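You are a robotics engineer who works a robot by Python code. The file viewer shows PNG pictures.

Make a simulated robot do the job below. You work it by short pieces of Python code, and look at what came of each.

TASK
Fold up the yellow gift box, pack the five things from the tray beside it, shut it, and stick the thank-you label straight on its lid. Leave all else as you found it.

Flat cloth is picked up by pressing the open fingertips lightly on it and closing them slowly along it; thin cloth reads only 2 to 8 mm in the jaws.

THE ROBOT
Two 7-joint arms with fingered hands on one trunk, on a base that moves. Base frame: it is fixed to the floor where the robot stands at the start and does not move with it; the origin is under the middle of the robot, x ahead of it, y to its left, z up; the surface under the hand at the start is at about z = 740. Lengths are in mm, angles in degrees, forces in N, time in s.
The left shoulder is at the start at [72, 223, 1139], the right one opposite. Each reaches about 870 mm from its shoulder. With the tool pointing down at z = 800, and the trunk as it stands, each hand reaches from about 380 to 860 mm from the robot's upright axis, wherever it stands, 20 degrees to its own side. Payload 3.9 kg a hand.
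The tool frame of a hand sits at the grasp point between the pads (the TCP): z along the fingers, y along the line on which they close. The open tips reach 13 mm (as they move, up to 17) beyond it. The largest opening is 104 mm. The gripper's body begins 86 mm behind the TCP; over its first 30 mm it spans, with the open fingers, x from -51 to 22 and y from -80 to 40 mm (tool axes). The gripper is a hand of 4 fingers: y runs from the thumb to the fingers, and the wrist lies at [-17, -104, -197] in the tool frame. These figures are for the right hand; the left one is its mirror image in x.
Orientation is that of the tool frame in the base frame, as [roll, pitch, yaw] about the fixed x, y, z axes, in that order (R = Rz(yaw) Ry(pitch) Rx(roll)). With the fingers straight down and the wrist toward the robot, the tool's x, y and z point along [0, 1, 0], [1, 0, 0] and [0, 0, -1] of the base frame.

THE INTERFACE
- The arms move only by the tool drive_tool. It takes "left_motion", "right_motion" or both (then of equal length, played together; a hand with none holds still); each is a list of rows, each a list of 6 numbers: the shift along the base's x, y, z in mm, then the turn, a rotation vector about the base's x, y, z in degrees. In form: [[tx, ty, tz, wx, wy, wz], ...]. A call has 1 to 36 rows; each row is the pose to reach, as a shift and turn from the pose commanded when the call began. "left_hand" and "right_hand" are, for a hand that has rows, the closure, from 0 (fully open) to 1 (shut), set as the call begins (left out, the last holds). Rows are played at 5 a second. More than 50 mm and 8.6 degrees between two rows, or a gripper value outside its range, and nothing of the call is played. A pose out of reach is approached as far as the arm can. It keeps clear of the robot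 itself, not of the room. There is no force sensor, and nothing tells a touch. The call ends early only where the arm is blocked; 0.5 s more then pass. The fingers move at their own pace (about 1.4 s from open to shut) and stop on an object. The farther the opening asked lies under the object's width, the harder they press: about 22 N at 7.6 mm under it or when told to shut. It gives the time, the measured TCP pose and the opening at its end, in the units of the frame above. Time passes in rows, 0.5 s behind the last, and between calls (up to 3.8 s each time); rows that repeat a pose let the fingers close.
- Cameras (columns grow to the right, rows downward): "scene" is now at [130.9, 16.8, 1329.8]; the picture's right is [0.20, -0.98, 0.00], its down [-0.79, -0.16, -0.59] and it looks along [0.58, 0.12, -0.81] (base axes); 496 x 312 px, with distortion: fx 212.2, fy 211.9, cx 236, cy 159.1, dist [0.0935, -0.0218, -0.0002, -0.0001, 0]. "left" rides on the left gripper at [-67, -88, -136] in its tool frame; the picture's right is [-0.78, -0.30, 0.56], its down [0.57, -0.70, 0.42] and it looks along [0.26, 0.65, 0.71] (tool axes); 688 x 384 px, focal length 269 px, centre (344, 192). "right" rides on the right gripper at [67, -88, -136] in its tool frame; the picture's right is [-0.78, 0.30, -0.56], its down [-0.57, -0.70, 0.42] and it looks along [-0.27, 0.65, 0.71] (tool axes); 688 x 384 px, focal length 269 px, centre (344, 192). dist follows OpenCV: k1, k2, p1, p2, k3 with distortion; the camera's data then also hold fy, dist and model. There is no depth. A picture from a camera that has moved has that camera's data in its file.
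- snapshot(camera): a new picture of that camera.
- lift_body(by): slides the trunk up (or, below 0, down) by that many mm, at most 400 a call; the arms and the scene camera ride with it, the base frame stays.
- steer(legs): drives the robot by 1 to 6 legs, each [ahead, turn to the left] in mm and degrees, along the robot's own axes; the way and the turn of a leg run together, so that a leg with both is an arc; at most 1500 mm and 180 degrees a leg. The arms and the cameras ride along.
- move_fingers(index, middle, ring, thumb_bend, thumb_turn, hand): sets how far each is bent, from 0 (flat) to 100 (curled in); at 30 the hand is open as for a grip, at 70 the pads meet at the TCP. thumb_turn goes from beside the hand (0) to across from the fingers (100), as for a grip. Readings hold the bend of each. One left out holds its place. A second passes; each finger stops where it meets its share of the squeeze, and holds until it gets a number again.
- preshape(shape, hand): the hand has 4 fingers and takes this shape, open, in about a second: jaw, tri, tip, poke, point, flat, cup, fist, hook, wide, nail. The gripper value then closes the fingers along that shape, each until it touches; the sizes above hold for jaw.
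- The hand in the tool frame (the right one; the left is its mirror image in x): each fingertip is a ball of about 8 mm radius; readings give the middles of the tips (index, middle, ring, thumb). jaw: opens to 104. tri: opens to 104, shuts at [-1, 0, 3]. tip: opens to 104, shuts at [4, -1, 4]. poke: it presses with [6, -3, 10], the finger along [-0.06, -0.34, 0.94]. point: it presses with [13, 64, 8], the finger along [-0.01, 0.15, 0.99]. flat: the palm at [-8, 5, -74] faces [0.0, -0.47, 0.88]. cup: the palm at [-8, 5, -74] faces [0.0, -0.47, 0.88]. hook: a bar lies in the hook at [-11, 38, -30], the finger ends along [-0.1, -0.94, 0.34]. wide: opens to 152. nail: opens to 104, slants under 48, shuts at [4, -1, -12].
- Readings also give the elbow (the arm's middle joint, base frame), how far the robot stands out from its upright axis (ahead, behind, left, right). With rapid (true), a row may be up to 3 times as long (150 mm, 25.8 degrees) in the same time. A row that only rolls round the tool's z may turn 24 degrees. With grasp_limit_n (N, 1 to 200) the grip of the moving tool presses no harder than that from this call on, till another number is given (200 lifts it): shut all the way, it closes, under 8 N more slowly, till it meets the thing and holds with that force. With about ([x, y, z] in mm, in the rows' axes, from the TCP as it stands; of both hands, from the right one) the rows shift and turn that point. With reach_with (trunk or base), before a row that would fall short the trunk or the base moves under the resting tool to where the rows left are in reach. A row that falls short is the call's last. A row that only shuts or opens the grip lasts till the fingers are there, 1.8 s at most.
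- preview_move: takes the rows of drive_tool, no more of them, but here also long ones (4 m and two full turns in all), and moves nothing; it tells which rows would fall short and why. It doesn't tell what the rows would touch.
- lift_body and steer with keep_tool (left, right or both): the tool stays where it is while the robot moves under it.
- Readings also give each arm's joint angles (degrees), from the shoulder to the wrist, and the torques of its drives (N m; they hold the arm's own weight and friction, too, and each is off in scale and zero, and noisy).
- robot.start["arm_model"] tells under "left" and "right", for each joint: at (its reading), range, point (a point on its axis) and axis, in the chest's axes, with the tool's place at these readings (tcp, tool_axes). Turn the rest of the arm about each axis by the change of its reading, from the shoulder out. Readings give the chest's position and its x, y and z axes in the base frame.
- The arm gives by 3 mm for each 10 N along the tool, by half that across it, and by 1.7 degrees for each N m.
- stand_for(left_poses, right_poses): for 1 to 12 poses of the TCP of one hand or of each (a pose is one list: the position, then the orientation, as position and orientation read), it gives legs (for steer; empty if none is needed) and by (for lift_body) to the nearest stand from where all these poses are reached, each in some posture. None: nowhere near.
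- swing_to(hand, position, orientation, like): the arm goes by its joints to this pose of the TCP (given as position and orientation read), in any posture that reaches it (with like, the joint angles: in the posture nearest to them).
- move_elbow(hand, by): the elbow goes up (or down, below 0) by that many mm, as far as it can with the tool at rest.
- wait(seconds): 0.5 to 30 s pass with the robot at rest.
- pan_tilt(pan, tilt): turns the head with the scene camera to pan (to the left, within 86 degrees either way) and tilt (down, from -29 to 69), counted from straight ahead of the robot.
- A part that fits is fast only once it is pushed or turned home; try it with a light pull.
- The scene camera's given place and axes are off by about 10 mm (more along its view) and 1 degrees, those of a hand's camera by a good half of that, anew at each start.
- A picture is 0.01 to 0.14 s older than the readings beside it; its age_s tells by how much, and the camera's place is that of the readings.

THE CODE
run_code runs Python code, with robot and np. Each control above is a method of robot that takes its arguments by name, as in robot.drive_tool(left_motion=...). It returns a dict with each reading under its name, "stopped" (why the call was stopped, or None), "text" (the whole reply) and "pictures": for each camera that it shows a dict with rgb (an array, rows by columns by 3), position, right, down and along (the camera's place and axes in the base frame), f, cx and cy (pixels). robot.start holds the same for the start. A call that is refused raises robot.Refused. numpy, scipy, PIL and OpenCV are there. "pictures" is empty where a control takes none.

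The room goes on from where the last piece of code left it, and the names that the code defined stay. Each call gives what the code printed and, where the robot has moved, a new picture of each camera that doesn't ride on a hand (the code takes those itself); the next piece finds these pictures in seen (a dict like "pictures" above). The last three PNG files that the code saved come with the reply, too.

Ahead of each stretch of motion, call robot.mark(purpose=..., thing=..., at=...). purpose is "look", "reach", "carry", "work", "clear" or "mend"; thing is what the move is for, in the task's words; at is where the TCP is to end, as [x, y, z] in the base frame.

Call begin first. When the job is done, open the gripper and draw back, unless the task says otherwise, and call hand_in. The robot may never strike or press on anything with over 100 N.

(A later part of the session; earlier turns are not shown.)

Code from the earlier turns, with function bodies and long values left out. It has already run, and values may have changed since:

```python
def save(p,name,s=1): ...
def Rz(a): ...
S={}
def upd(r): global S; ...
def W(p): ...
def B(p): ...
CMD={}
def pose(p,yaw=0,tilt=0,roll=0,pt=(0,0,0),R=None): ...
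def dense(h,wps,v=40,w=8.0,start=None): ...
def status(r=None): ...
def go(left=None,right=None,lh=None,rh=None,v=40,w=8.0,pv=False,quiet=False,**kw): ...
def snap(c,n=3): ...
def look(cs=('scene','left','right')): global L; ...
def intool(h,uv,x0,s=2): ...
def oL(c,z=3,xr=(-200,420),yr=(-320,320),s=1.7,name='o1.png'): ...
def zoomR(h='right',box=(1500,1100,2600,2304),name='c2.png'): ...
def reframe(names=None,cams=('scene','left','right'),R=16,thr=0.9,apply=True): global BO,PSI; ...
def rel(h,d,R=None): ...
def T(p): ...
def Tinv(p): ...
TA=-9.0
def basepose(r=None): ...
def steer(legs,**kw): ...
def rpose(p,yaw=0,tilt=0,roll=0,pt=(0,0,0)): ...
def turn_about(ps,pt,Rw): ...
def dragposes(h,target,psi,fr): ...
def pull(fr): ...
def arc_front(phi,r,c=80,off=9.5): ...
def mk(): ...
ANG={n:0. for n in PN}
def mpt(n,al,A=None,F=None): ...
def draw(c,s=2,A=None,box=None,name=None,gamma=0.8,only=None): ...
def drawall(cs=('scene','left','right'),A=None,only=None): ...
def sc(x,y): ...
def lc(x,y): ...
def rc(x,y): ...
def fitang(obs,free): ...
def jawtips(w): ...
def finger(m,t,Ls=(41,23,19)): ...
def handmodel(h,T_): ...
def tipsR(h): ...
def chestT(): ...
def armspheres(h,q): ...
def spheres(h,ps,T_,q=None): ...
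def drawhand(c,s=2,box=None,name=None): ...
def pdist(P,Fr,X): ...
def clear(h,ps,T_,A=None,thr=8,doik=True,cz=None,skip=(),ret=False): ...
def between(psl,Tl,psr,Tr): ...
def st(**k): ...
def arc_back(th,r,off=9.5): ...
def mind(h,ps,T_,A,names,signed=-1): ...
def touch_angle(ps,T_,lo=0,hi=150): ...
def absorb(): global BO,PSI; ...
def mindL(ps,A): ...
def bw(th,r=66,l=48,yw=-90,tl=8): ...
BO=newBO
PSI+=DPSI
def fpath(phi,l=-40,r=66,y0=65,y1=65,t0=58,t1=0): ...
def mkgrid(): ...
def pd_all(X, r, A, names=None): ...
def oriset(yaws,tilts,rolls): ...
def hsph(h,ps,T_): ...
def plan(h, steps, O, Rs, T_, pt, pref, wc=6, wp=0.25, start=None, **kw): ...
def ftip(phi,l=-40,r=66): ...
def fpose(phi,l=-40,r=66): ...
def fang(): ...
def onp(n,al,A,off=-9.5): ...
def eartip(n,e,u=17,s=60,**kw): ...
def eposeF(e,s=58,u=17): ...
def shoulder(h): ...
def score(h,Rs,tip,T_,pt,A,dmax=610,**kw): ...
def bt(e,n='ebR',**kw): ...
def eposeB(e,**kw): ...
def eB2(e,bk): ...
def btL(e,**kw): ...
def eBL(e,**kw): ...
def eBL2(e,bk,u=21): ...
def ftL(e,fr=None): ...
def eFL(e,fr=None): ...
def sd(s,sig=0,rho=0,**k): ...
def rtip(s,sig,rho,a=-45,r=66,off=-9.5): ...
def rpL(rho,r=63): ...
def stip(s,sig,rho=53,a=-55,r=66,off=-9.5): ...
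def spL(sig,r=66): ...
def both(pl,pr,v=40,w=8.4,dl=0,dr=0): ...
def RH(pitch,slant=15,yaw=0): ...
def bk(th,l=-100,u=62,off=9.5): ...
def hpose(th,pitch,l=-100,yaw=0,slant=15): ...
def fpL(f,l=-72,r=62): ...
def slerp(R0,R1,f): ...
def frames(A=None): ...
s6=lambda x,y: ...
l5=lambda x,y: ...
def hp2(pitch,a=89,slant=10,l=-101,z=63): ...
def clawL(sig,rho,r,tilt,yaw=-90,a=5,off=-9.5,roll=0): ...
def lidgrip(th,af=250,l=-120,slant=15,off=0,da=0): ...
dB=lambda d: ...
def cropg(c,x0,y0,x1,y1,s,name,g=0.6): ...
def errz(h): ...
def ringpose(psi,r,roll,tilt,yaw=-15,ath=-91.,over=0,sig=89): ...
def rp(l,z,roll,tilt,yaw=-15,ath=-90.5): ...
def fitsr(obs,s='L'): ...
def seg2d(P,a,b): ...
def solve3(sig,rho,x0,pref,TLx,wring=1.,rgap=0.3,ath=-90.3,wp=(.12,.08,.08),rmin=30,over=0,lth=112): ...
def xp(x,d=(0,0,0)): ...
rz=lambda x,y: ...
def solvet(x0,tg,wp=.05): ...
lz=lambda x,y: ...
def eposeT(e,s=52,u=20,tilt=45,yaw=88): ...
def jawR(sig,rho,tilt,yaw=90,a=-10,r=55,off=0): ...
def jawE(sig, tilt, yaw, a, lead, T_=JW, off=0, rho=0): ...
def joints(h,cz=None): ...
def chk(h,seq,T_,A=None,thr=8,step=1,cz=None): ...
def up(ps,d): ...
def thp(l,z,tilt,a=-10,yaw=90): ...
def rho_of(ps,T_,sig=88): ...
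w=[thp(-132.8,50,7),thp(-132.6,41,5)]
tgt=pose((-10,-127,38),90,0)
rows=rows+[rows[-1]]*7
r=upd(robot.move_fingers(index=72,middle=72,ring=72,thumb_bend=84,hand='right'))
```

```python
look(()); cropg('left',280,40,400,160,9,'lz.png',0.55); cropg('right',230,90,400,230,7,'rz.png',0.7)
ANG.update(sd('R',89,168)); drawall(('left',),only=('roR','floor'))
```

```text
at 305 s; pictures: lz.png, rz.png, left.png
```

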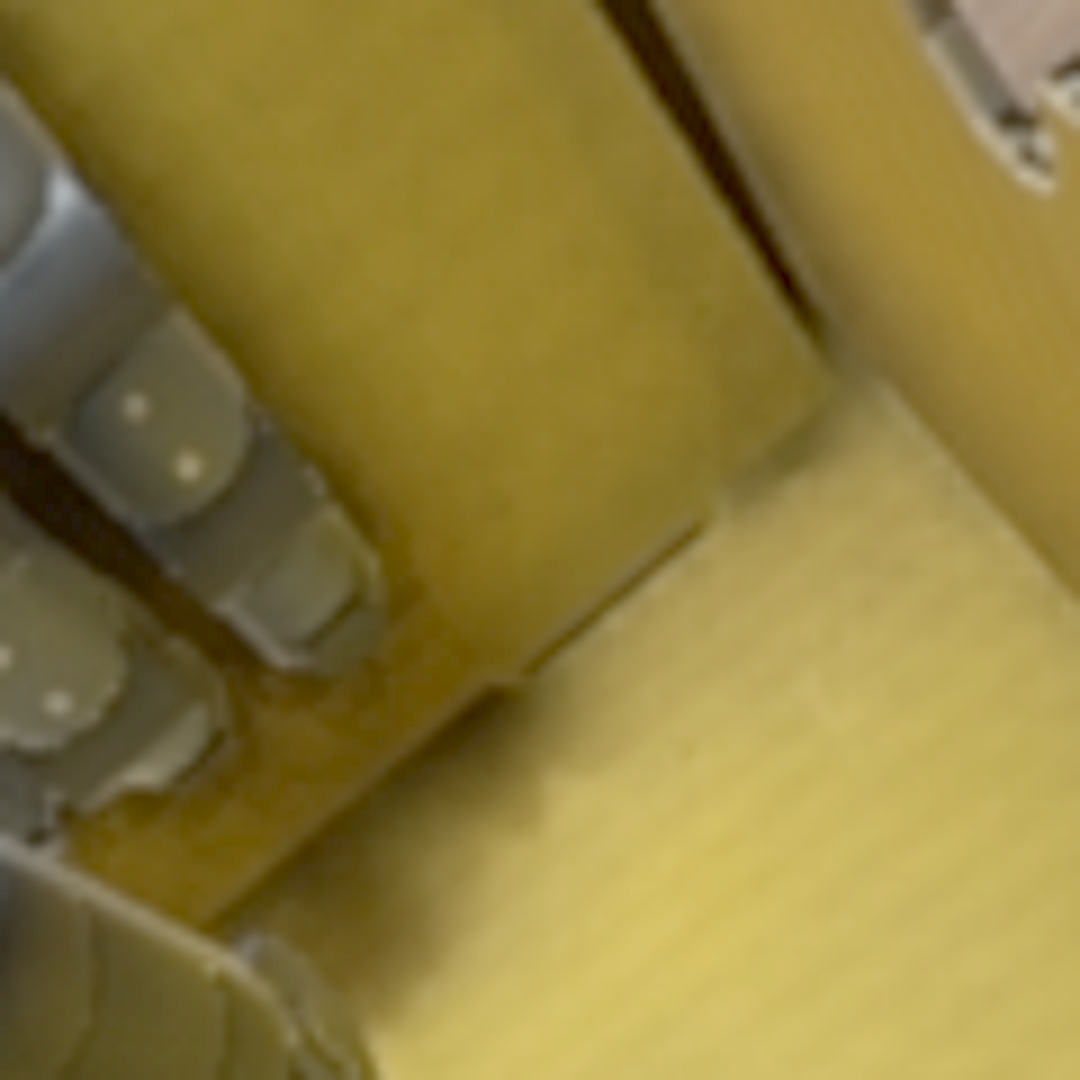

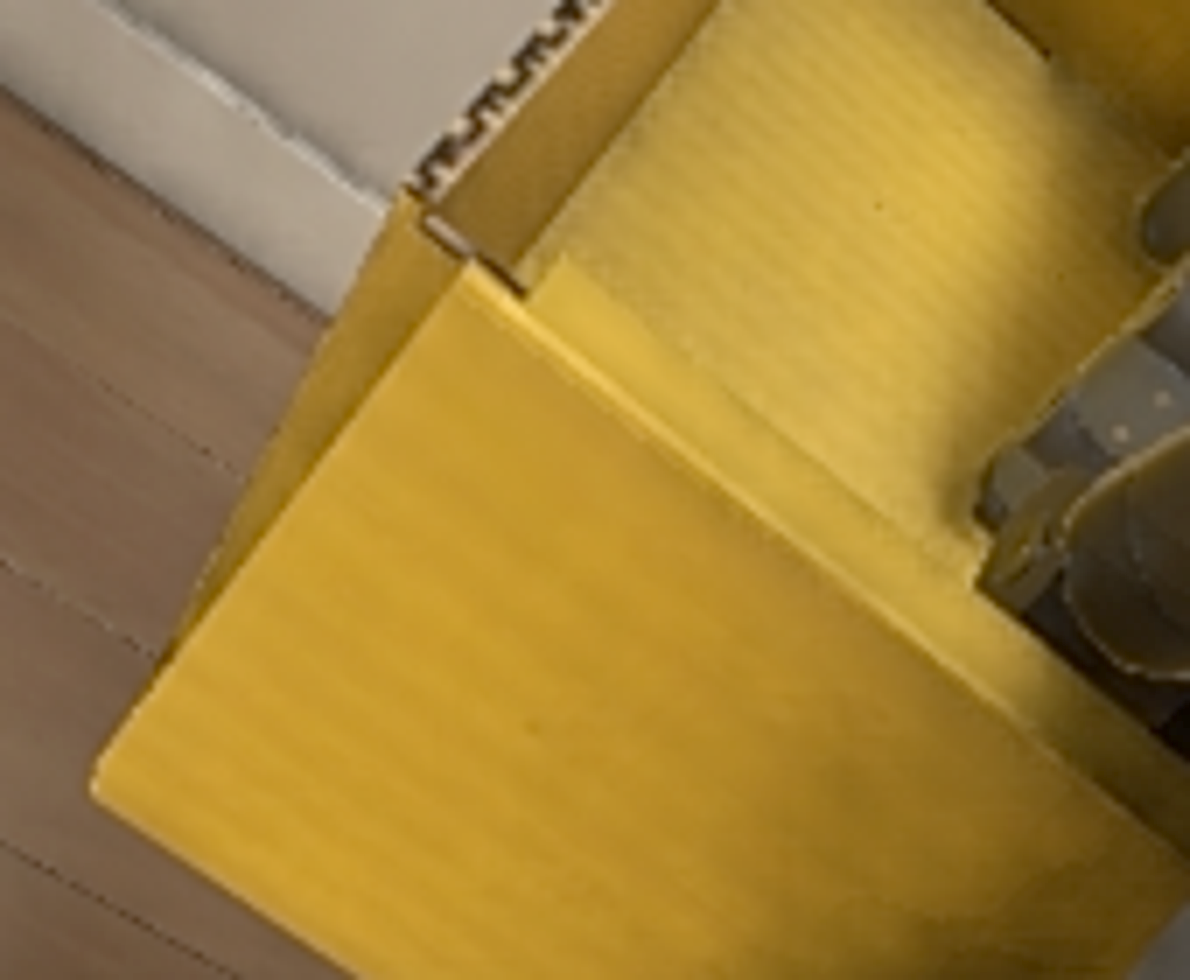

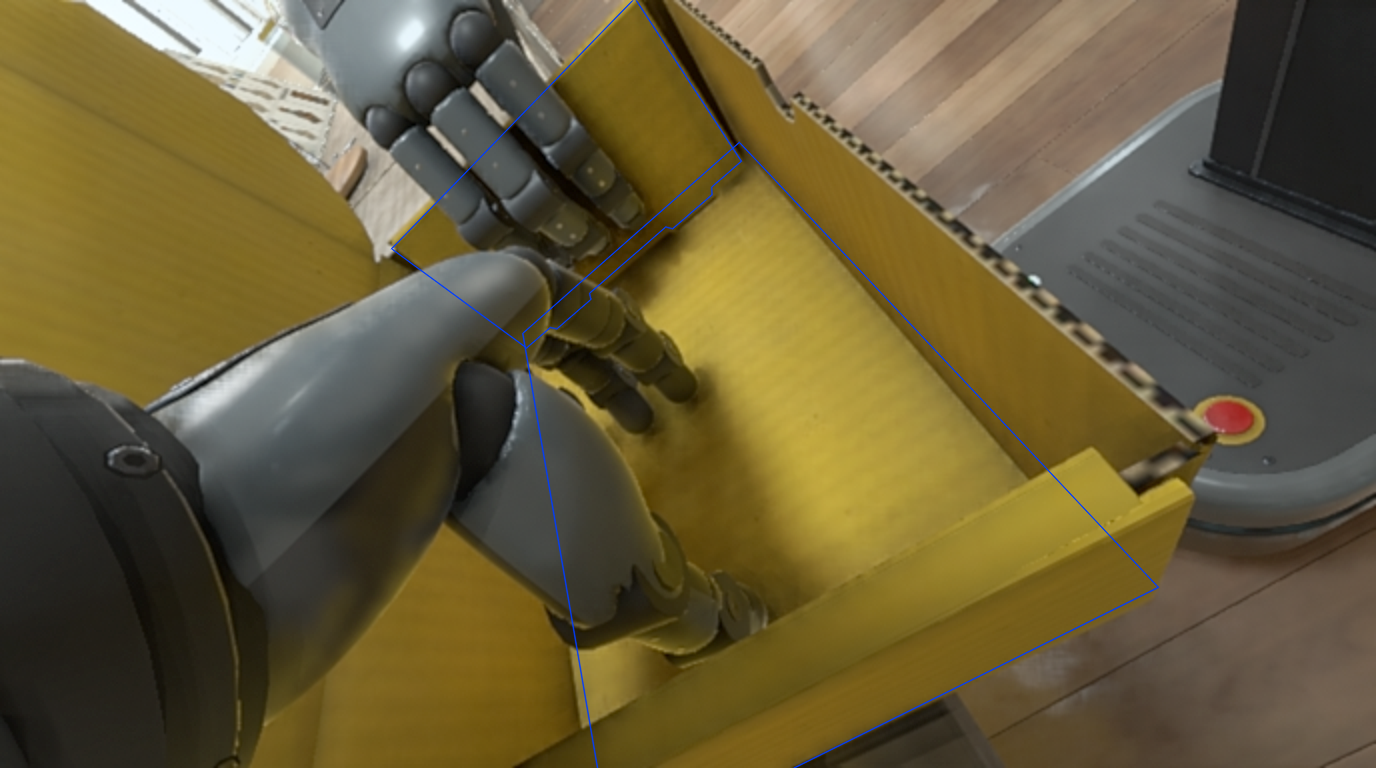

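```python
tgt=pose((-10,-128,44),90,0)
robot.mark(purpose='work',thing='right roll-over of the gift box',at=[float(x) for x in tgt[0]])
rows=dense('right',[tgt],3.5,8); rows=rows+[rows[-1]]*5
go(right=rows,v=50,w=8.55)
look(()); cropg('left',170,0,390,190,5.5,'lz.png',0.55)
```

```text
t 306.7 rows 7 chest z 1217.2
 left B=[ 9.7 38.2 15.4] err=[-0.6 -2.1 12.4] rot=[-0.6  0.   0.2] w=68.5 jaw bend=[44.0, 45.0, 43.0, 44.0, 99.0]
   q=[39.6, 62.2, -68.0, 103.5, 99.9, -45.3, -63.2] tq=[3.73, 6.25, 0.7, -0.73, -0.99, -0.05, -0.55]
   tipsB=[[-2.9, -2.5, 10.8], [19.8, -3.0, 11.9], [41.9, -5.8, 16.5], [9.4, 83.9, 11.5]]
 right B=[  -9.7 -129.    38.6] err=[ 0.3 -1.  -5.4] rot=[0.3 0.1 0.5] w=19.0 fingers bend=[49.0, 51.0, 53.0, 75.0, 100.0]
   q=[18.3, 33.6, -47.4, 110.6, 56.5, -64.0, -35.1] tq=[14.16, -2.84, 5.9, 9.41, 0.18, 1.88, 0.15]
   tipsB=[[-20.1, -96.9, 31.5], [0.7, -98.3, 32.2], [22.2, -99.9, 36.3], [-11.3, -130.1, 38.9]]
at 307 s; pictures: scene, lz.png
```

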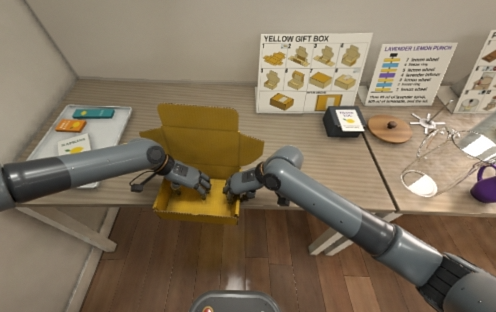

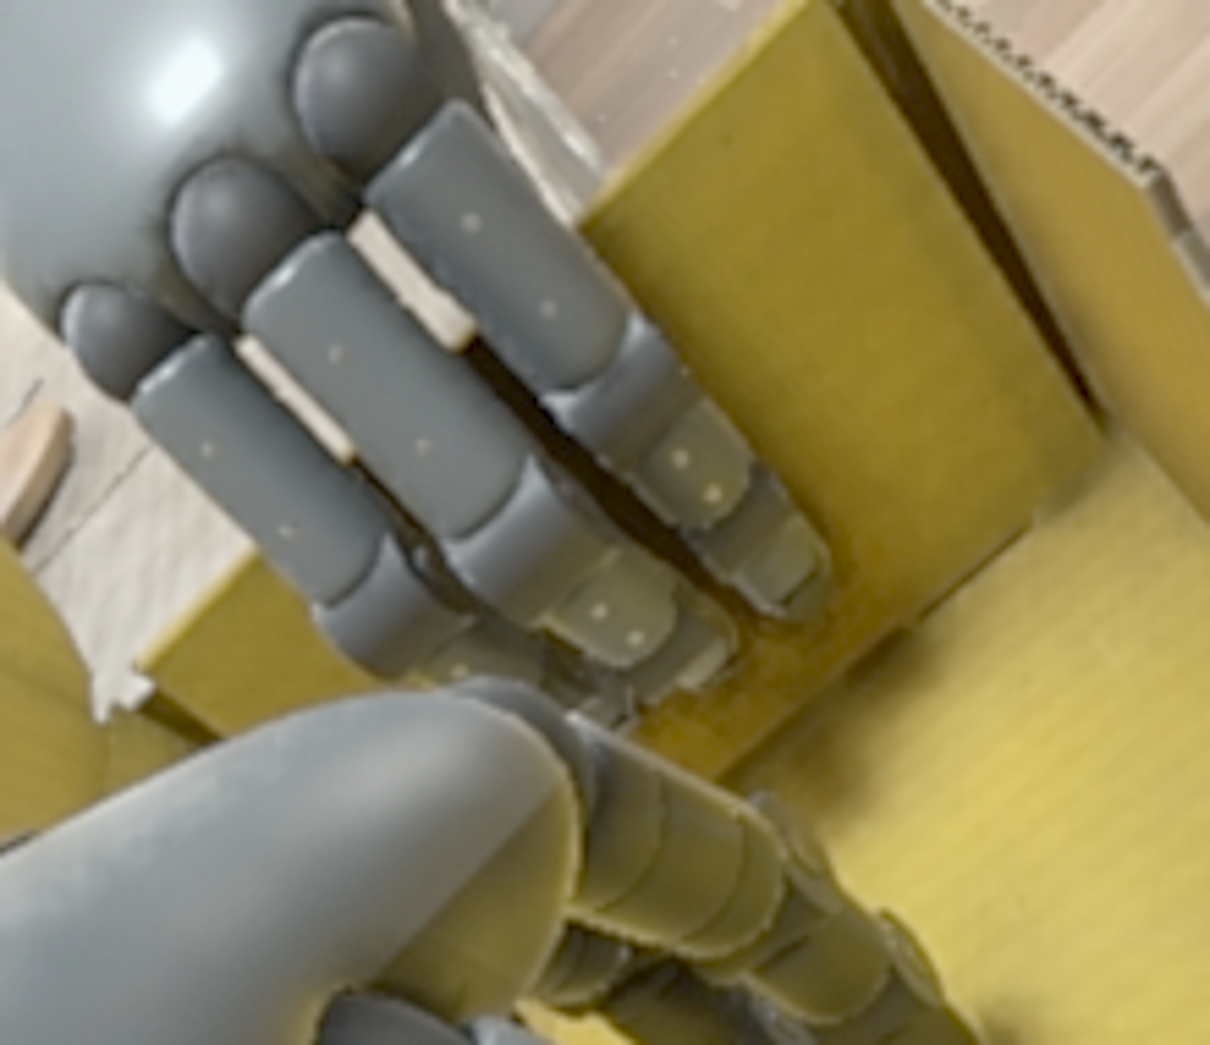

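```python
tgt=pose((-10,-132,50),90,0)
rows=dense('right',[tgt],3.8,8); rows=rows+[rows[-1]]*5
go(right=rows,v=50,w=8.55)
look(()); cropg('left',170,0,390,190,5.5,'lz.png',0.55); cropg('right',230,90,400,230,7,'rz.png',0.7)
```

```text
t 308.2 rows 7 chest z 1217.2
 left B=[ 9.9 38.3 16. ] err=[-0.4 -2.  13. ] rot=[-0.8  0.1  0.3] w=68.4 jaw bend=[44.0, 45.0, 43.0, 44.0, 99.0]
   q=[39.5, 62.2, -67.9, 103.4, 100.2, -45.4, -63.5] tq=[3.87, 5.92, 0.48, -0.58, -1.13, 0.04, -0.5]
   tipsB=[[-2.0, -2.5, 12.6], [20.3, -2.8, 13.7], [42.2, -5.7, 17.1], [9.5, 83.9, 12.0]]
 right B=[ -10.2 -134.4   41.2] err=[-0.2 -2.4 -8.8] rot=[-0.3  0.1  0.3] w=10.3 fingers bend=[51.0, 54.0, 55.0, 77.0, 100.0]
   q=[18.2, 34.4, -46.9, 111.4, 56.8, -64.7, -34.8] tq=[15.12, -3.9, 6.52, 10.85, 0.51, 2.52, 0.1]
   tipsB=[[-19.2, -105.7, 33.6], [0.8, -106.3, 34.6], [21.0, -107.0, 38.7], [-13.5, -128.5, 44.4]]
at 308 s; pictures: scene, lz.png, rz.png
```

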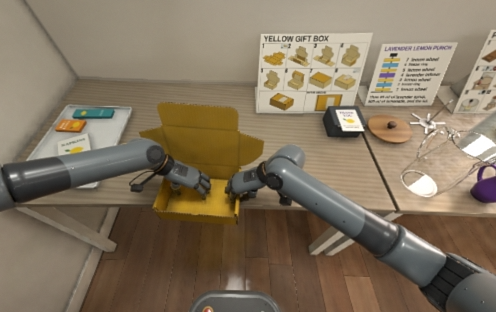

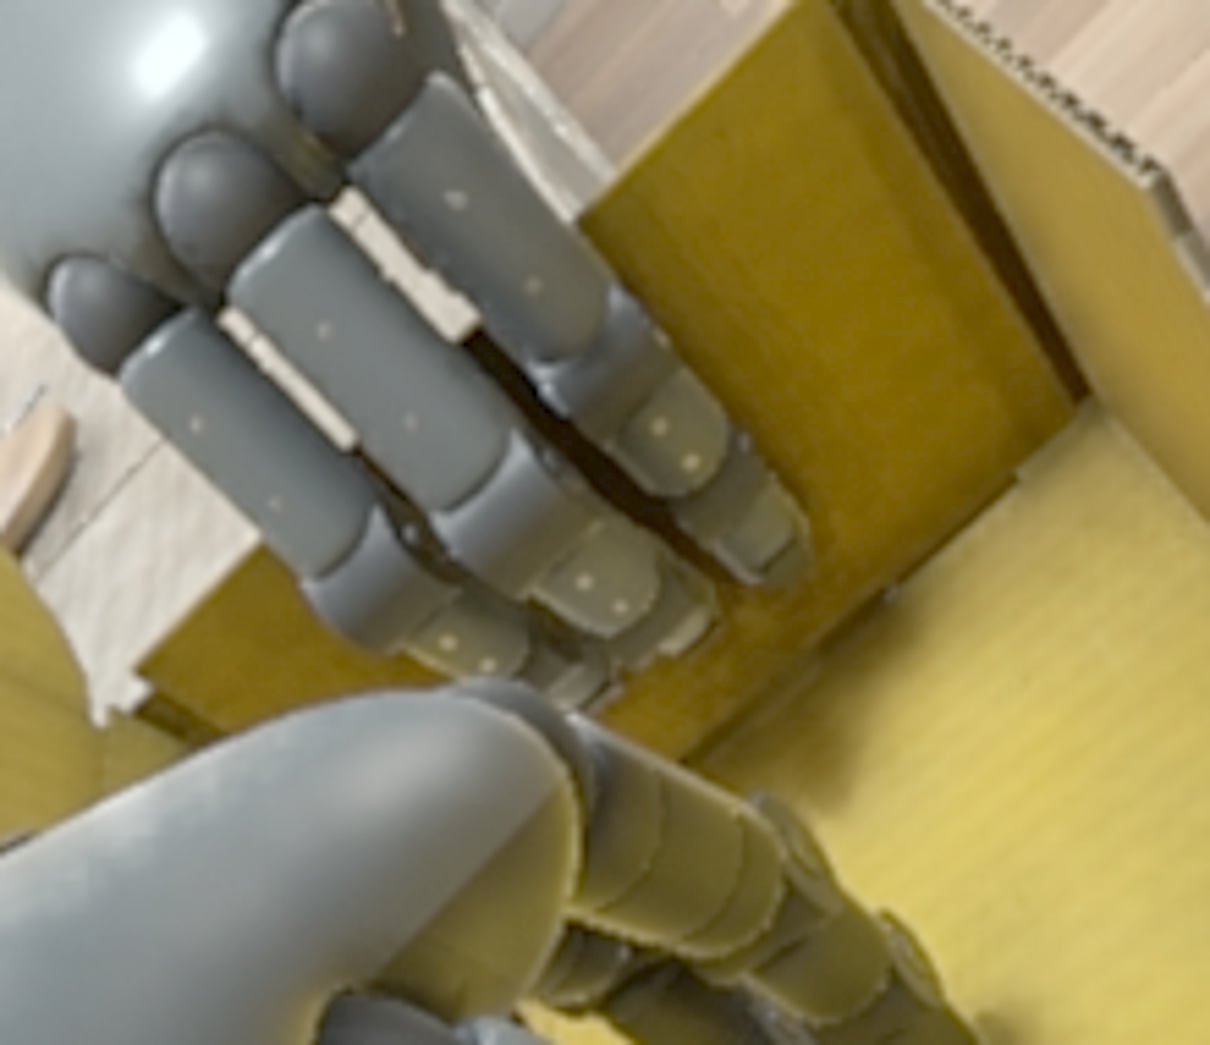

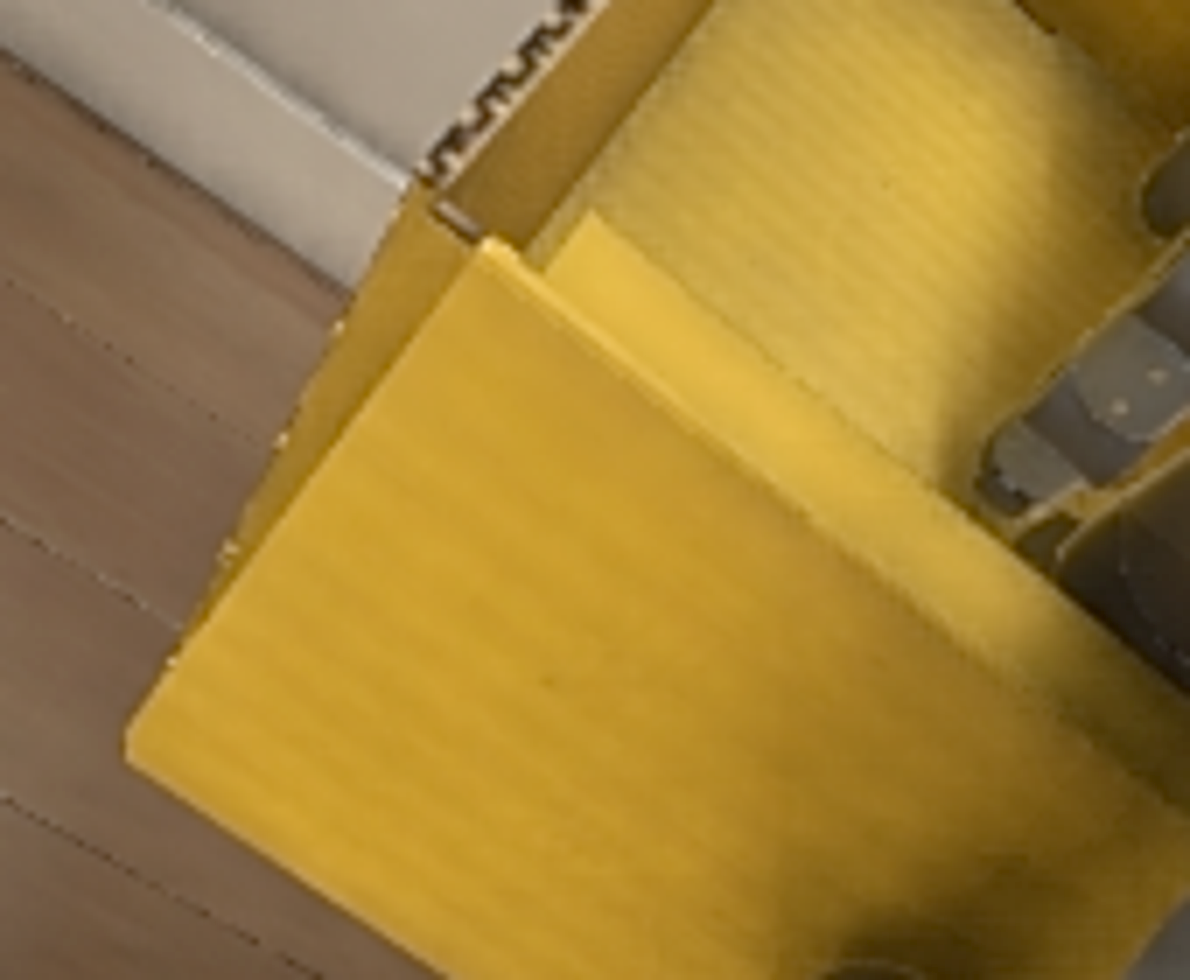

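```python
tgt=pose((-10,-132,25),90,0)
robot.mark(purpose='work',thing='right roll-over tabs into the floor slots',at=[float(x) for x in tgt[0]])
rows=dense('right',[tgt],7,8); rows=rows+[rows[-1]]*1
go(right=rows,v=50,w=8.55)
look(()); cropg('left',170,0,390,190,5.5,'lz.png',0.55); cropg('right',230,90,400,230,7,'rz.png',0.7)
```

```text
t 309.3 rows 5 chest z 1217.6
 left B=[ 9.8 38.3 15.9] err=[-0.5 -2.  12.9] rot=[-0.7 -0.3  0.4] w=68.4 jaw bend=[44.0, 45.0, 43.0, 44.0, 99.0]
   q=[39.4, 62.0, -67.8, 103.0, 100.2, -45.1, -63.7] tq=[3.41, 6.12, 0.1, 1.17, -0.49, -0.69, -0.39]
   tipsB=[[-2.0, -2.5, 12.3], [20.0, -1.6, 12.2], [42.1, -5.7, 17.2], [10.3, 83.8, 12.3]]
 right B=[  -8.1 -135.1   33.3] err=[ 1.9 -3.1  8.3] rot=[ 0.9 -0.9  0.5] w=9.4 fingers bend=[51.0, 54.0, 55.0, 81.0, 100.0]
   q=[17.9, 34.0, -47.1, 109.6, 57.2, -62.6, -37.0] tq=[6.72, -3.02, -1.15, 1.75, 0.29, 1.81, -0.08]
   tipsB=[[-16.8, -107.8, 25.0], [2.7, -108.2, 28.9], [24.0, -108.6, 32.2], [-12.3, -128.3, 37.8]]
at 309 s; pictures: scene, lz.png, rz.png
```

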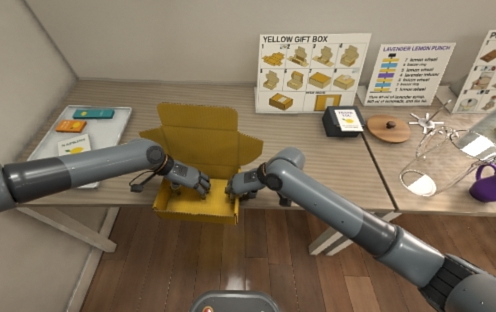

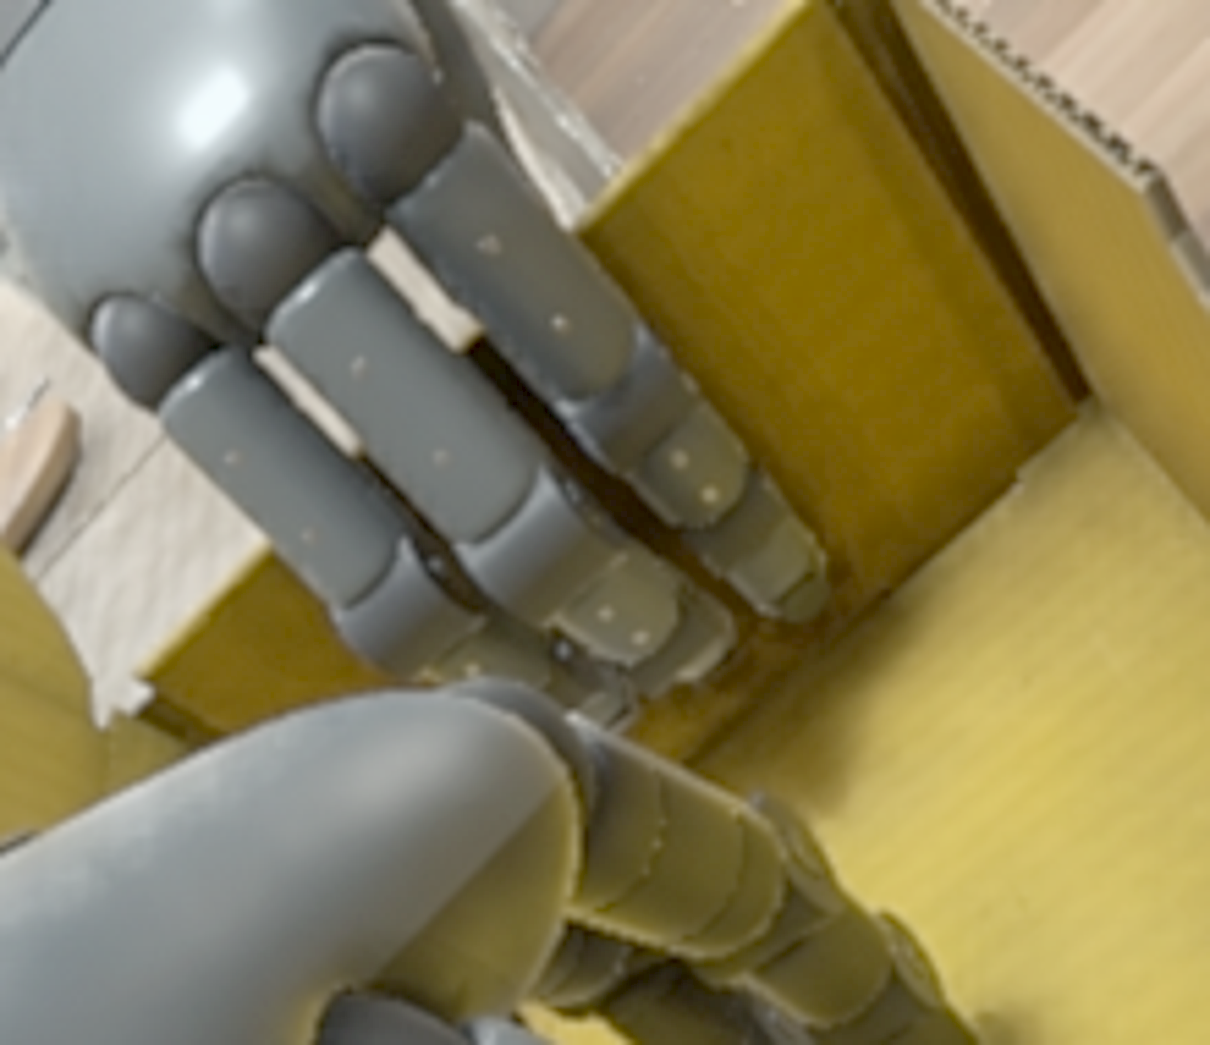

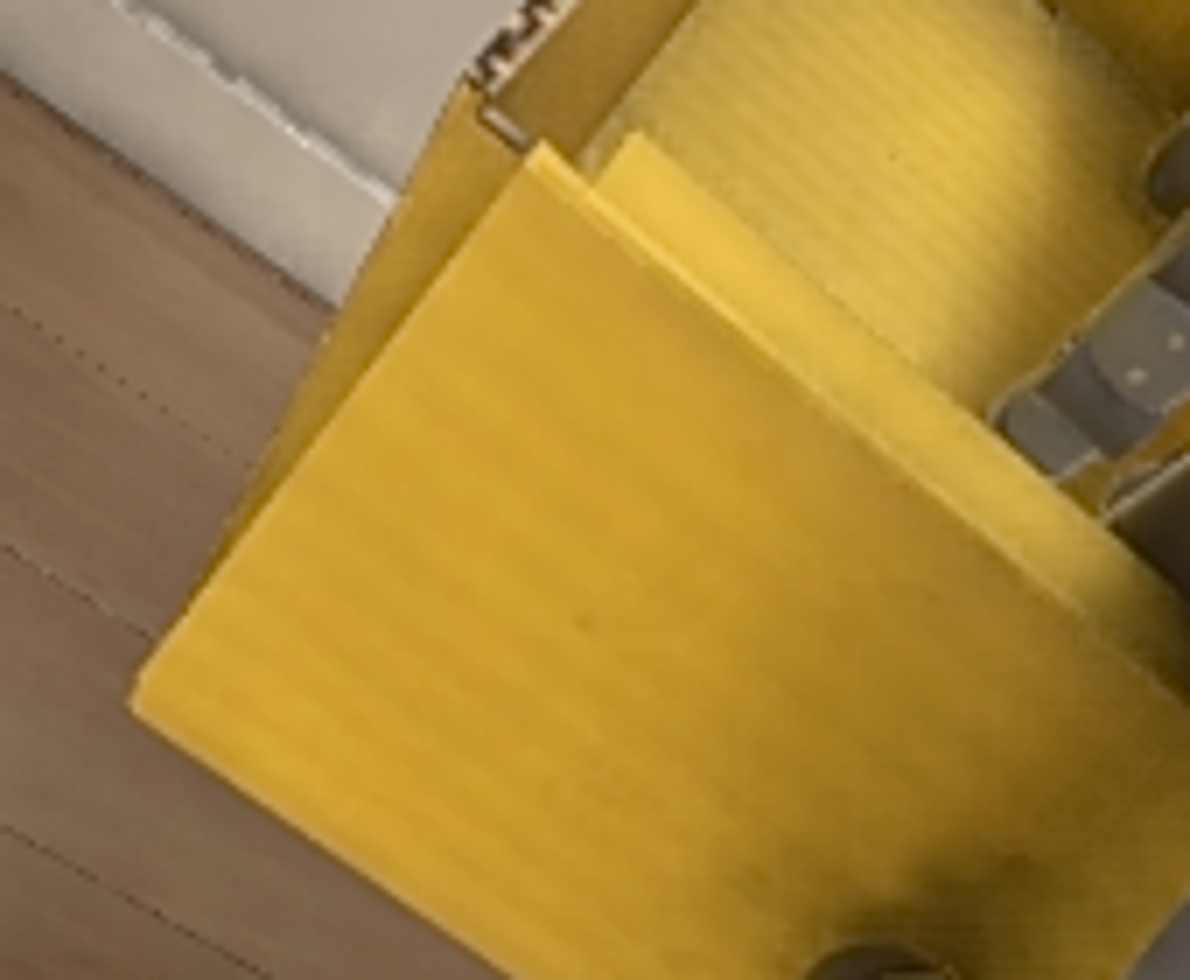

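```python
ANG.update(sd('R',90,180)); ANG.update(front=85.,efR=90.,ebR=90.,efL=90.,ebL=90.)
CMD['right']=pose((-9,-134,31),90,0) if False else CMD['right']
TGT=Tinv(np.array([490,428,739.])); r0=CMD['right']; rl=(W((-9,-134,32.5)),r0[1])
def dragp(ps,target,psi,f):
    o=BO+(target-BO)*f; Rw=Rz((psi-PSI)*f); return (o+Rw@(ps[0]-BO),Rw@ps[1])
wr=[rl]+[dragp(rl,TGT,TA,f) for f in(0.08,0.25,0.5,0.75,0.92,1)]
wl=[pose((10,42,45),-90,0),pose((5,55,135),-88,0),rpose((380,300,200),-55,12)]
sl,sr=both(wl,wr,v=48,dr=2); print(len(sl),[B(p[0]).round().tolist() for p in sl],[B(p[0]).round().tolist() for p in sr])
go(left=sl,right=sr,v=50,w=8.55,pv=True)
```

```text
9 [[10.0, 42.0, 45.0], [8.0, 48.0, 90.0], [5.0, 55.0, 135.0], [-12.0, 79.0, 148.0], [-28.0, 104.0, 161.0], [-45.0, 128.0, 174.0], [-62.0, 152.0, 187.0], [-78.0, 176.0, 200.0], [-78.0, 176.0, 200.0]] [[-10.0, -132.0, 25.0], [-10.0, -132.0, 25.0], [-9.0, -134.0, 32.0], [6.0, -134.0, 32.0], [39.0, -135.0, 32.0], [87.0, -136.0, 32.0], [134.0, -137.0, 32.0], [167.0, -138.0, 32.0], [182.0, -138.0, 32.0]]
9 rows: every row is in reach
left fingertips at the last pose, as now bent (base frame): [[339.0, 536.0, 945.0], [358.0, 546.0, 945.0], [379.0, 554.0, 949.0], [311.0, 616.0, 928.0]]
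right fingertips at the last pose, as now bent (base frame): [[518.0, 245.0, 761.0], [537.0, 241.0, 764.0], [558.0, 236.0, 767.0], [519.0, 223.0, 773.0]]
at 309 s; pictures: scene
```

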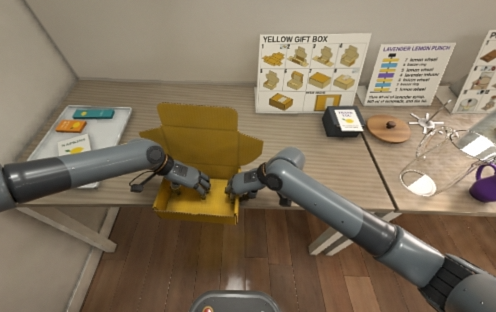

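```python
wr=[rl]+[dragp(rl,TGT,TA,f) for f in(0.06,0.2,0.4,0.6,0.8,0.94,1)]
sl,sr=both(wl,wr,v=48,dr=2)
robot.mark(purpose='carry',thing='folded gift box',at=[float(x) for x in wr[-1][0]])
go(left=sl,right=sr,v=50,w=8.55,quiet=True)
BO=TGT.copy(); PSI=TA; status()
look(); drawall(('scene','right'))
```

```text
left B=[-254.4  195.6  199.6] err=[-1.3  1.7 -0.4] rot=[ 0.   0.3 -0.2] w=68.2 jaw bend=[43.0, 43.0, 43.0, 44.0, 99.0]
   q=[40.2, 122.8, -67.3, 134.3, 164.7, -24.8, -86.1] tq=[4.53, 9.46, 6.67, -1.49, 0.24, -0.07, -0.04]
   tipsB=[[-239.6, 155.2, 204.4], [-221.5, 168.1, 203.7], [-203.0, 179.7, 209.0], [-278.5, 230.1, 187.7]]
 right B=[  -6.1 -130.3   33. ] err=[2.9 3.7 0.5] rot=[ 0.3 -0.  -0.3] w=10.8 fingers bend=[49.0, 53.0, 56.0, 79.0, 100.0]
   q=[48.5, 17.7, -41.7, 55.5, 78.1, -66.6, -65.0] tq=[17.37, 2.16, 3.65, 3.61, -0.52, 0.61, -0.19]
   tipsB=[[-14.9, -99.3, 24.8], [5.1, -102.8, 27.4], [26.0, -105.2, 31.3], [-11.5, -121.1, 37.7]]
at 312 s; pictures: scene, left.png, scene.png, right.png
```

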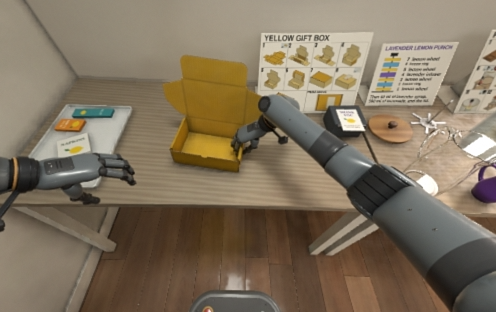

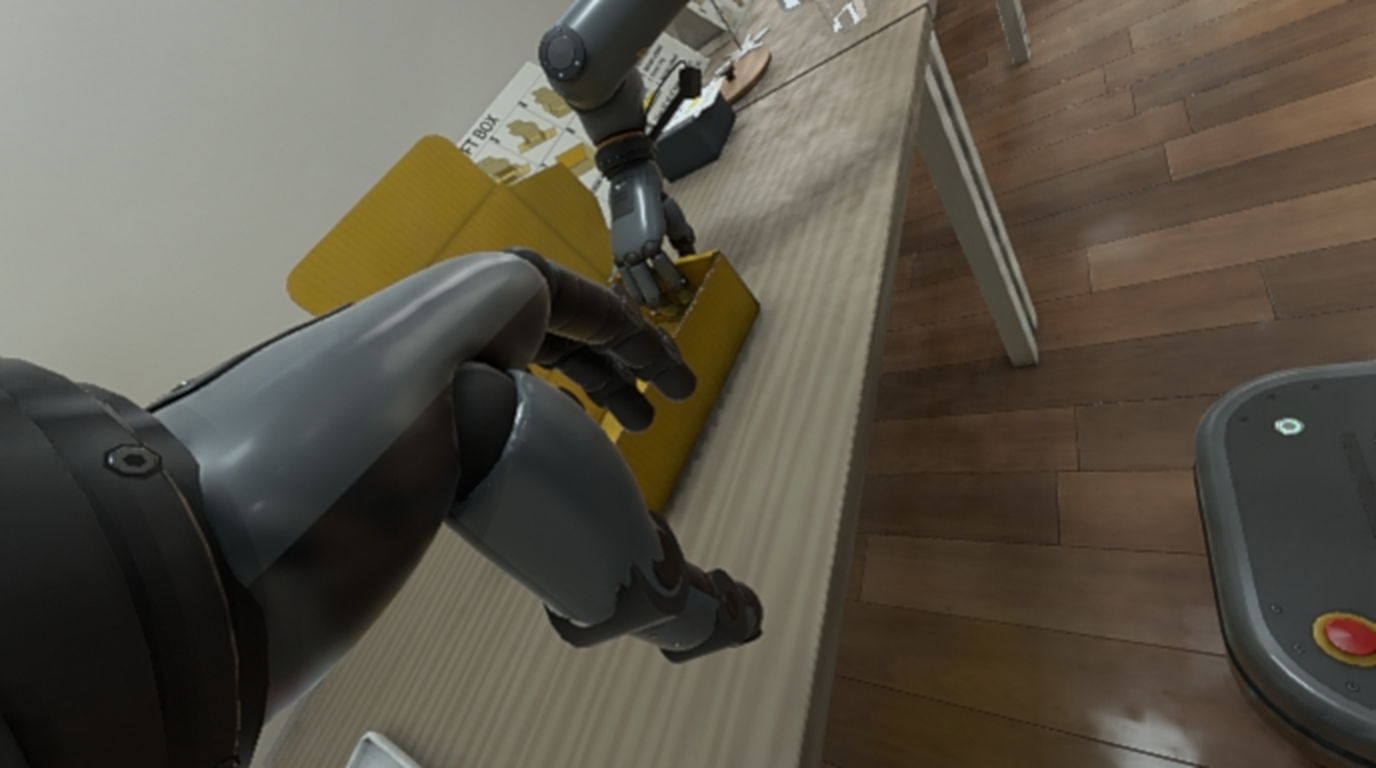

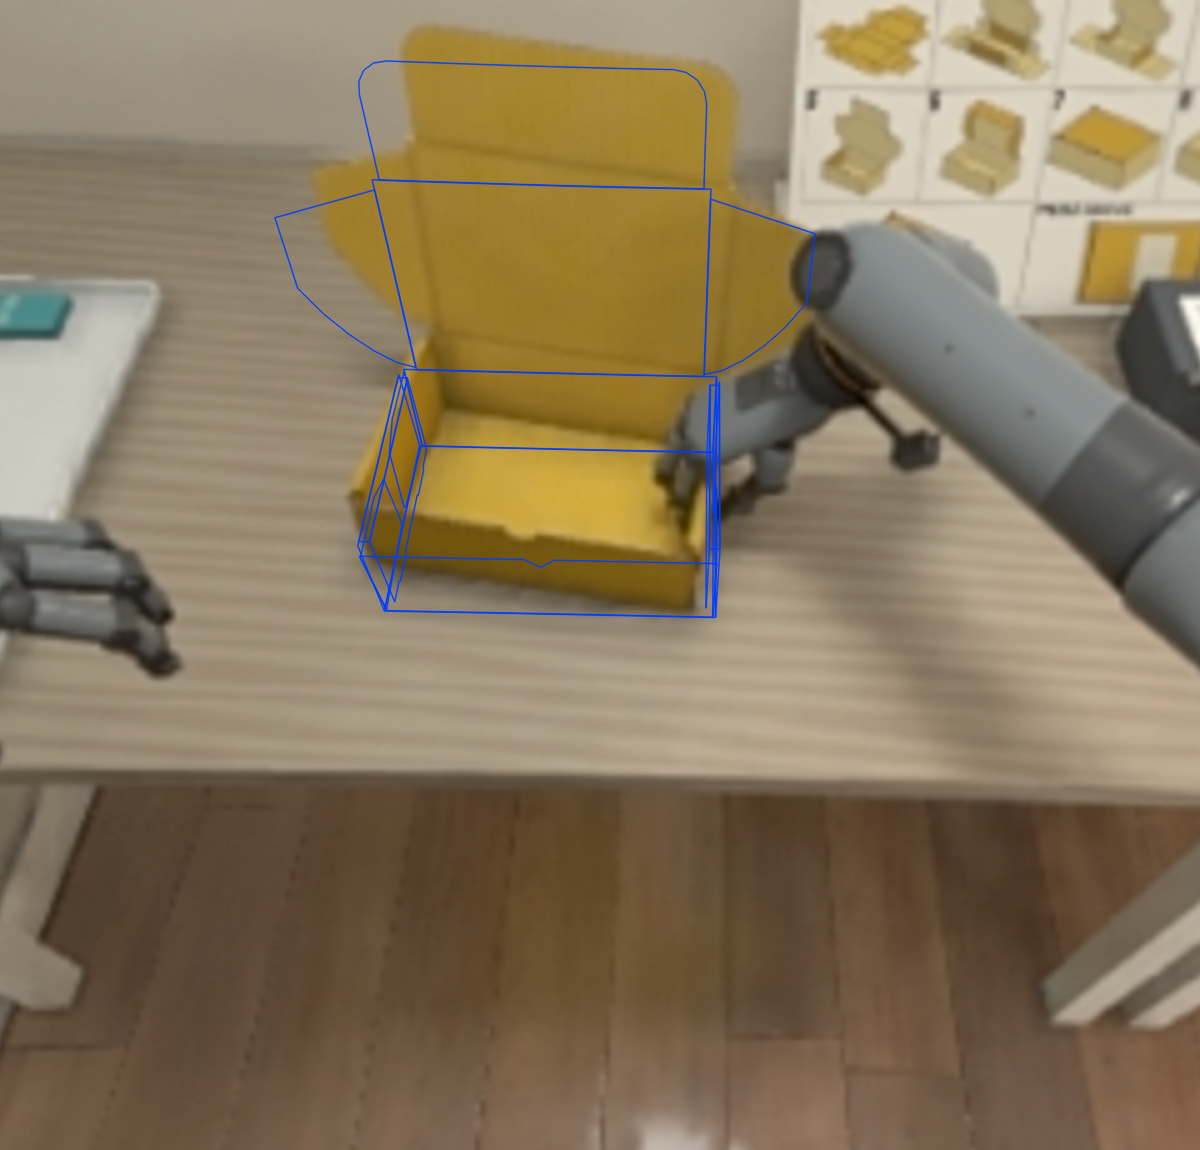

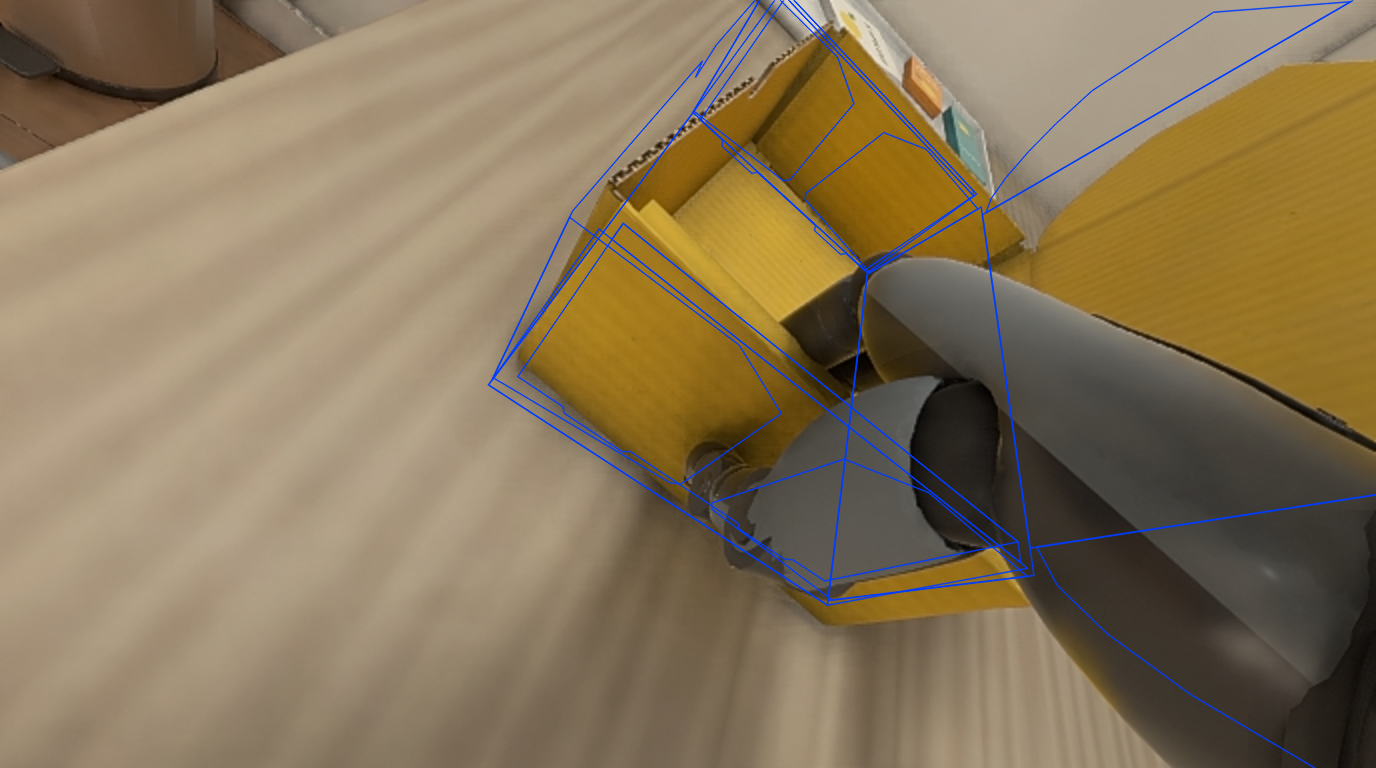

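```python
r0=CMD['right']
w=[r0,r0,up(r0,(0,2,30)),up(r0,(-12,0,100)),rpose((470,-110,165),72,8),rpose((370,-240,200),50,15)]
robot.mark(purpose='clear',thing='right wall of the gift box',at=[float(x) for x in w[-1][0]])
go(right=w,rh=0.3,v=46,w=8.4)
print('elbows T',T(np.array(S['left_elbow'])).round(),T(np.array(S['right_elbow'])).round())
look(('scene',)); cropg('scene',150,45,270,180,9,'scene.png',0.8)
```

```text
t 317.8 rows 13 chest z 1218.5
 left B=[-254.2  195.5  199.5] err=[-1.1  1.6 -0.5] rot=[ 0.   0.3 -0.2] w=68.2 jaw bend=[43.0, 43.0, 43.0, 44.0, 99.0]
   q=[40.4, 122.3, -67.8, 134.2, 164.3, -24.5, -86.1] tq=[5.06, 9.59, 6.74, -1.17, 0.35, -0.08, -0.12]
   tipsB=[[-239.4, 155.1, 204.3], [-221.3, 167.9, 203.6], [-202.8, 179.5, 208.9], [-278.4, 229.9, 187.6]]
 right B=[-251.6 -344.3  196.4] err=[ 6.  -1.  -3.6] rot=[0.3 0.  0.5] w=72.4 jaw bend=[42.0, 42.0, 42.0, 43.0, 99.0]
   q=[-65.7, 93.9, 35.4, 143.8, 101.1, -14.6, -30.9] tq=[4.64, 1.97, 5.51, 0.62, -0.6, 0.78, -0.08]
   tipsB=[[-231.8, -303.6, 204.2], [-214.7, -316.6, 204.2], [-199.8, -332.4, 208.3], [-278.8, -377.3, 181.1]]
elbows T [ -78.  807. 1350.] [-115. -182. 1276.]
at 318 s; pictures: scene, scene.png
```

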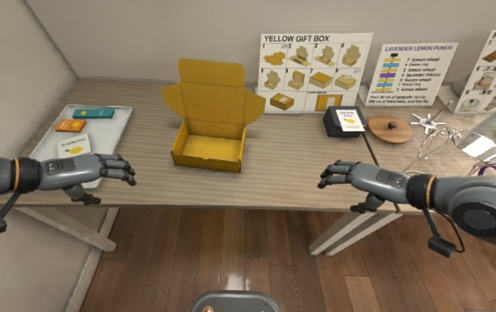

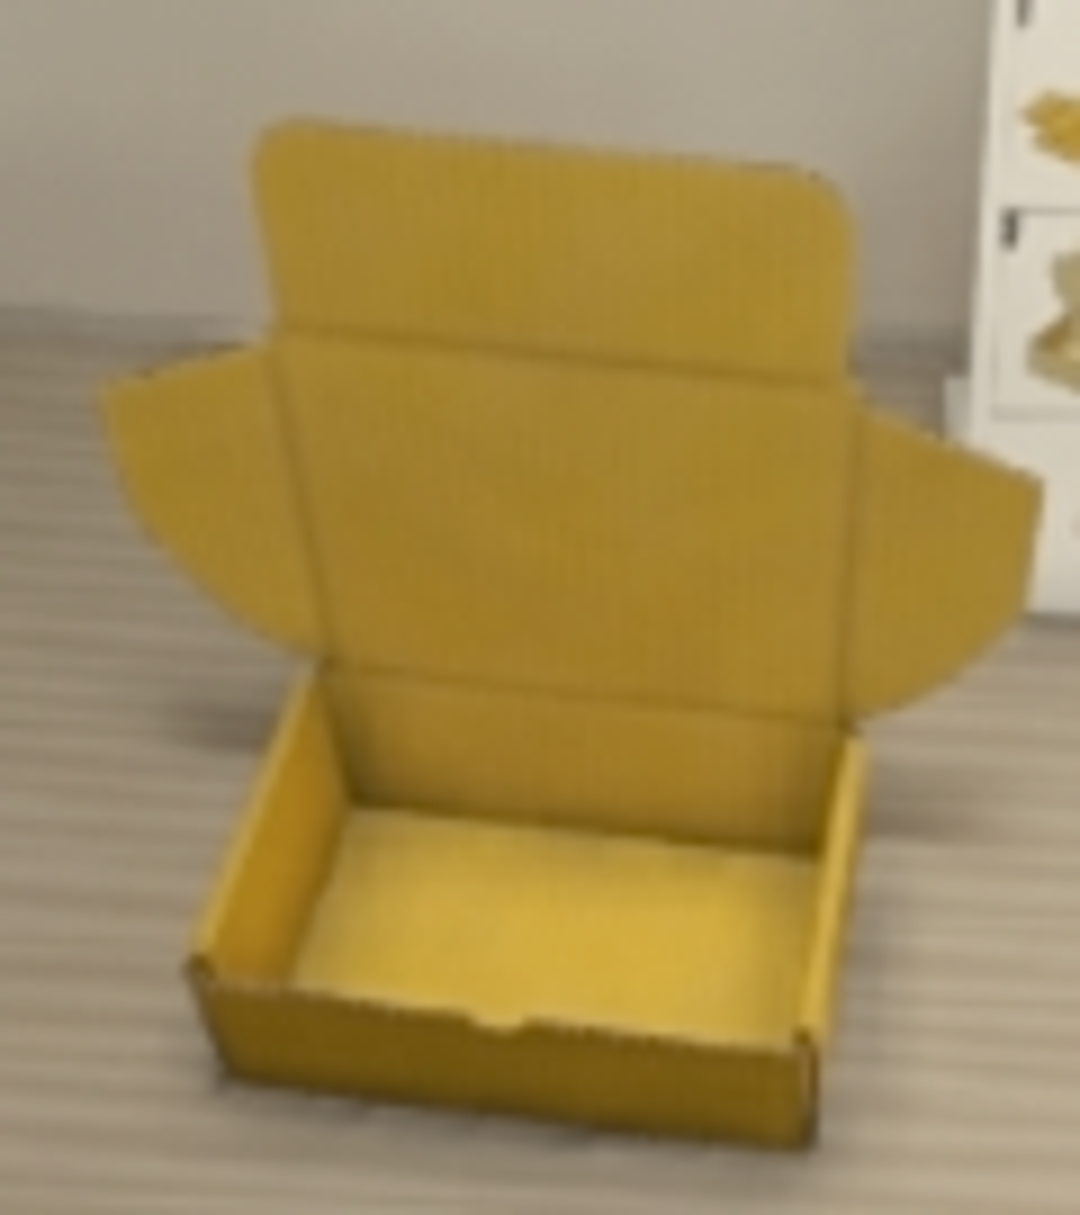

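```python
PB=dict(L)
robot.mark(purpose='reach',thing='the five things on the tray',at=[float(x) for x in Tinv(np.array([460,710,939.]))])
r=steer([[58,31],[116,0],[58,-31]])
robot.mark(purpose='look',thing='the five things on the tray',at=[float(x) for x in S['left_position']])
r=upd(robot.pan_tilt(pan=32,tilt=46)); status()
look(()); save(L['scene'],'scene.png',3); save(L['left'],'left.png',2)
```

```text
steer t 322.2 stopped None base T [ 73.2 414.3   0. ] 0.21
 left B=[-43.5 288.7 199.1] err=[ 0.1  3.2 -0.9] rot=[-0.2  0.3 -0. ] w=68.2 jaw bend=[43.0, 43.0, 43.0, 44.0, 99.0]
   q=[40.5, 122.3, -68.0, 134.1, 164.5, -24.6, -86.4] tq=[5.13, 10.11, 6.81, -0.96, 0.32, -0.11, -0.09]
   tipsB=[[-28.6, 248.3, 204.1], [-10.5, 261.2, 203.3], [7.9, 273.0, 208.5], [-67.8, 322.9, 187.1]]
 right B=[ -41.3 -252.1  195.3] err=[ 6.7 -0.4 -4.7] rot=[ 0.7 -0.2  0.1] w=72.4 jaw bend=[42.0, 42.0, 42.0, 43.0, 99.0]
   q=[-65.6, 93.7, 35.0, 143.9, 100.8, -14.1, -30.6] tq=[3.95, 1.75, 5.61, 0.94, -0.5, 0.9, -0.12]
   tipsB=[[-21.3, -211.7, 203.5], [-4.3, -224.8, 203.4], [10.5, -240.8, 207.4], [-68.7, -284.9, 179.7]]
at 324 s; pictures: scene, scene.png, left.png
```

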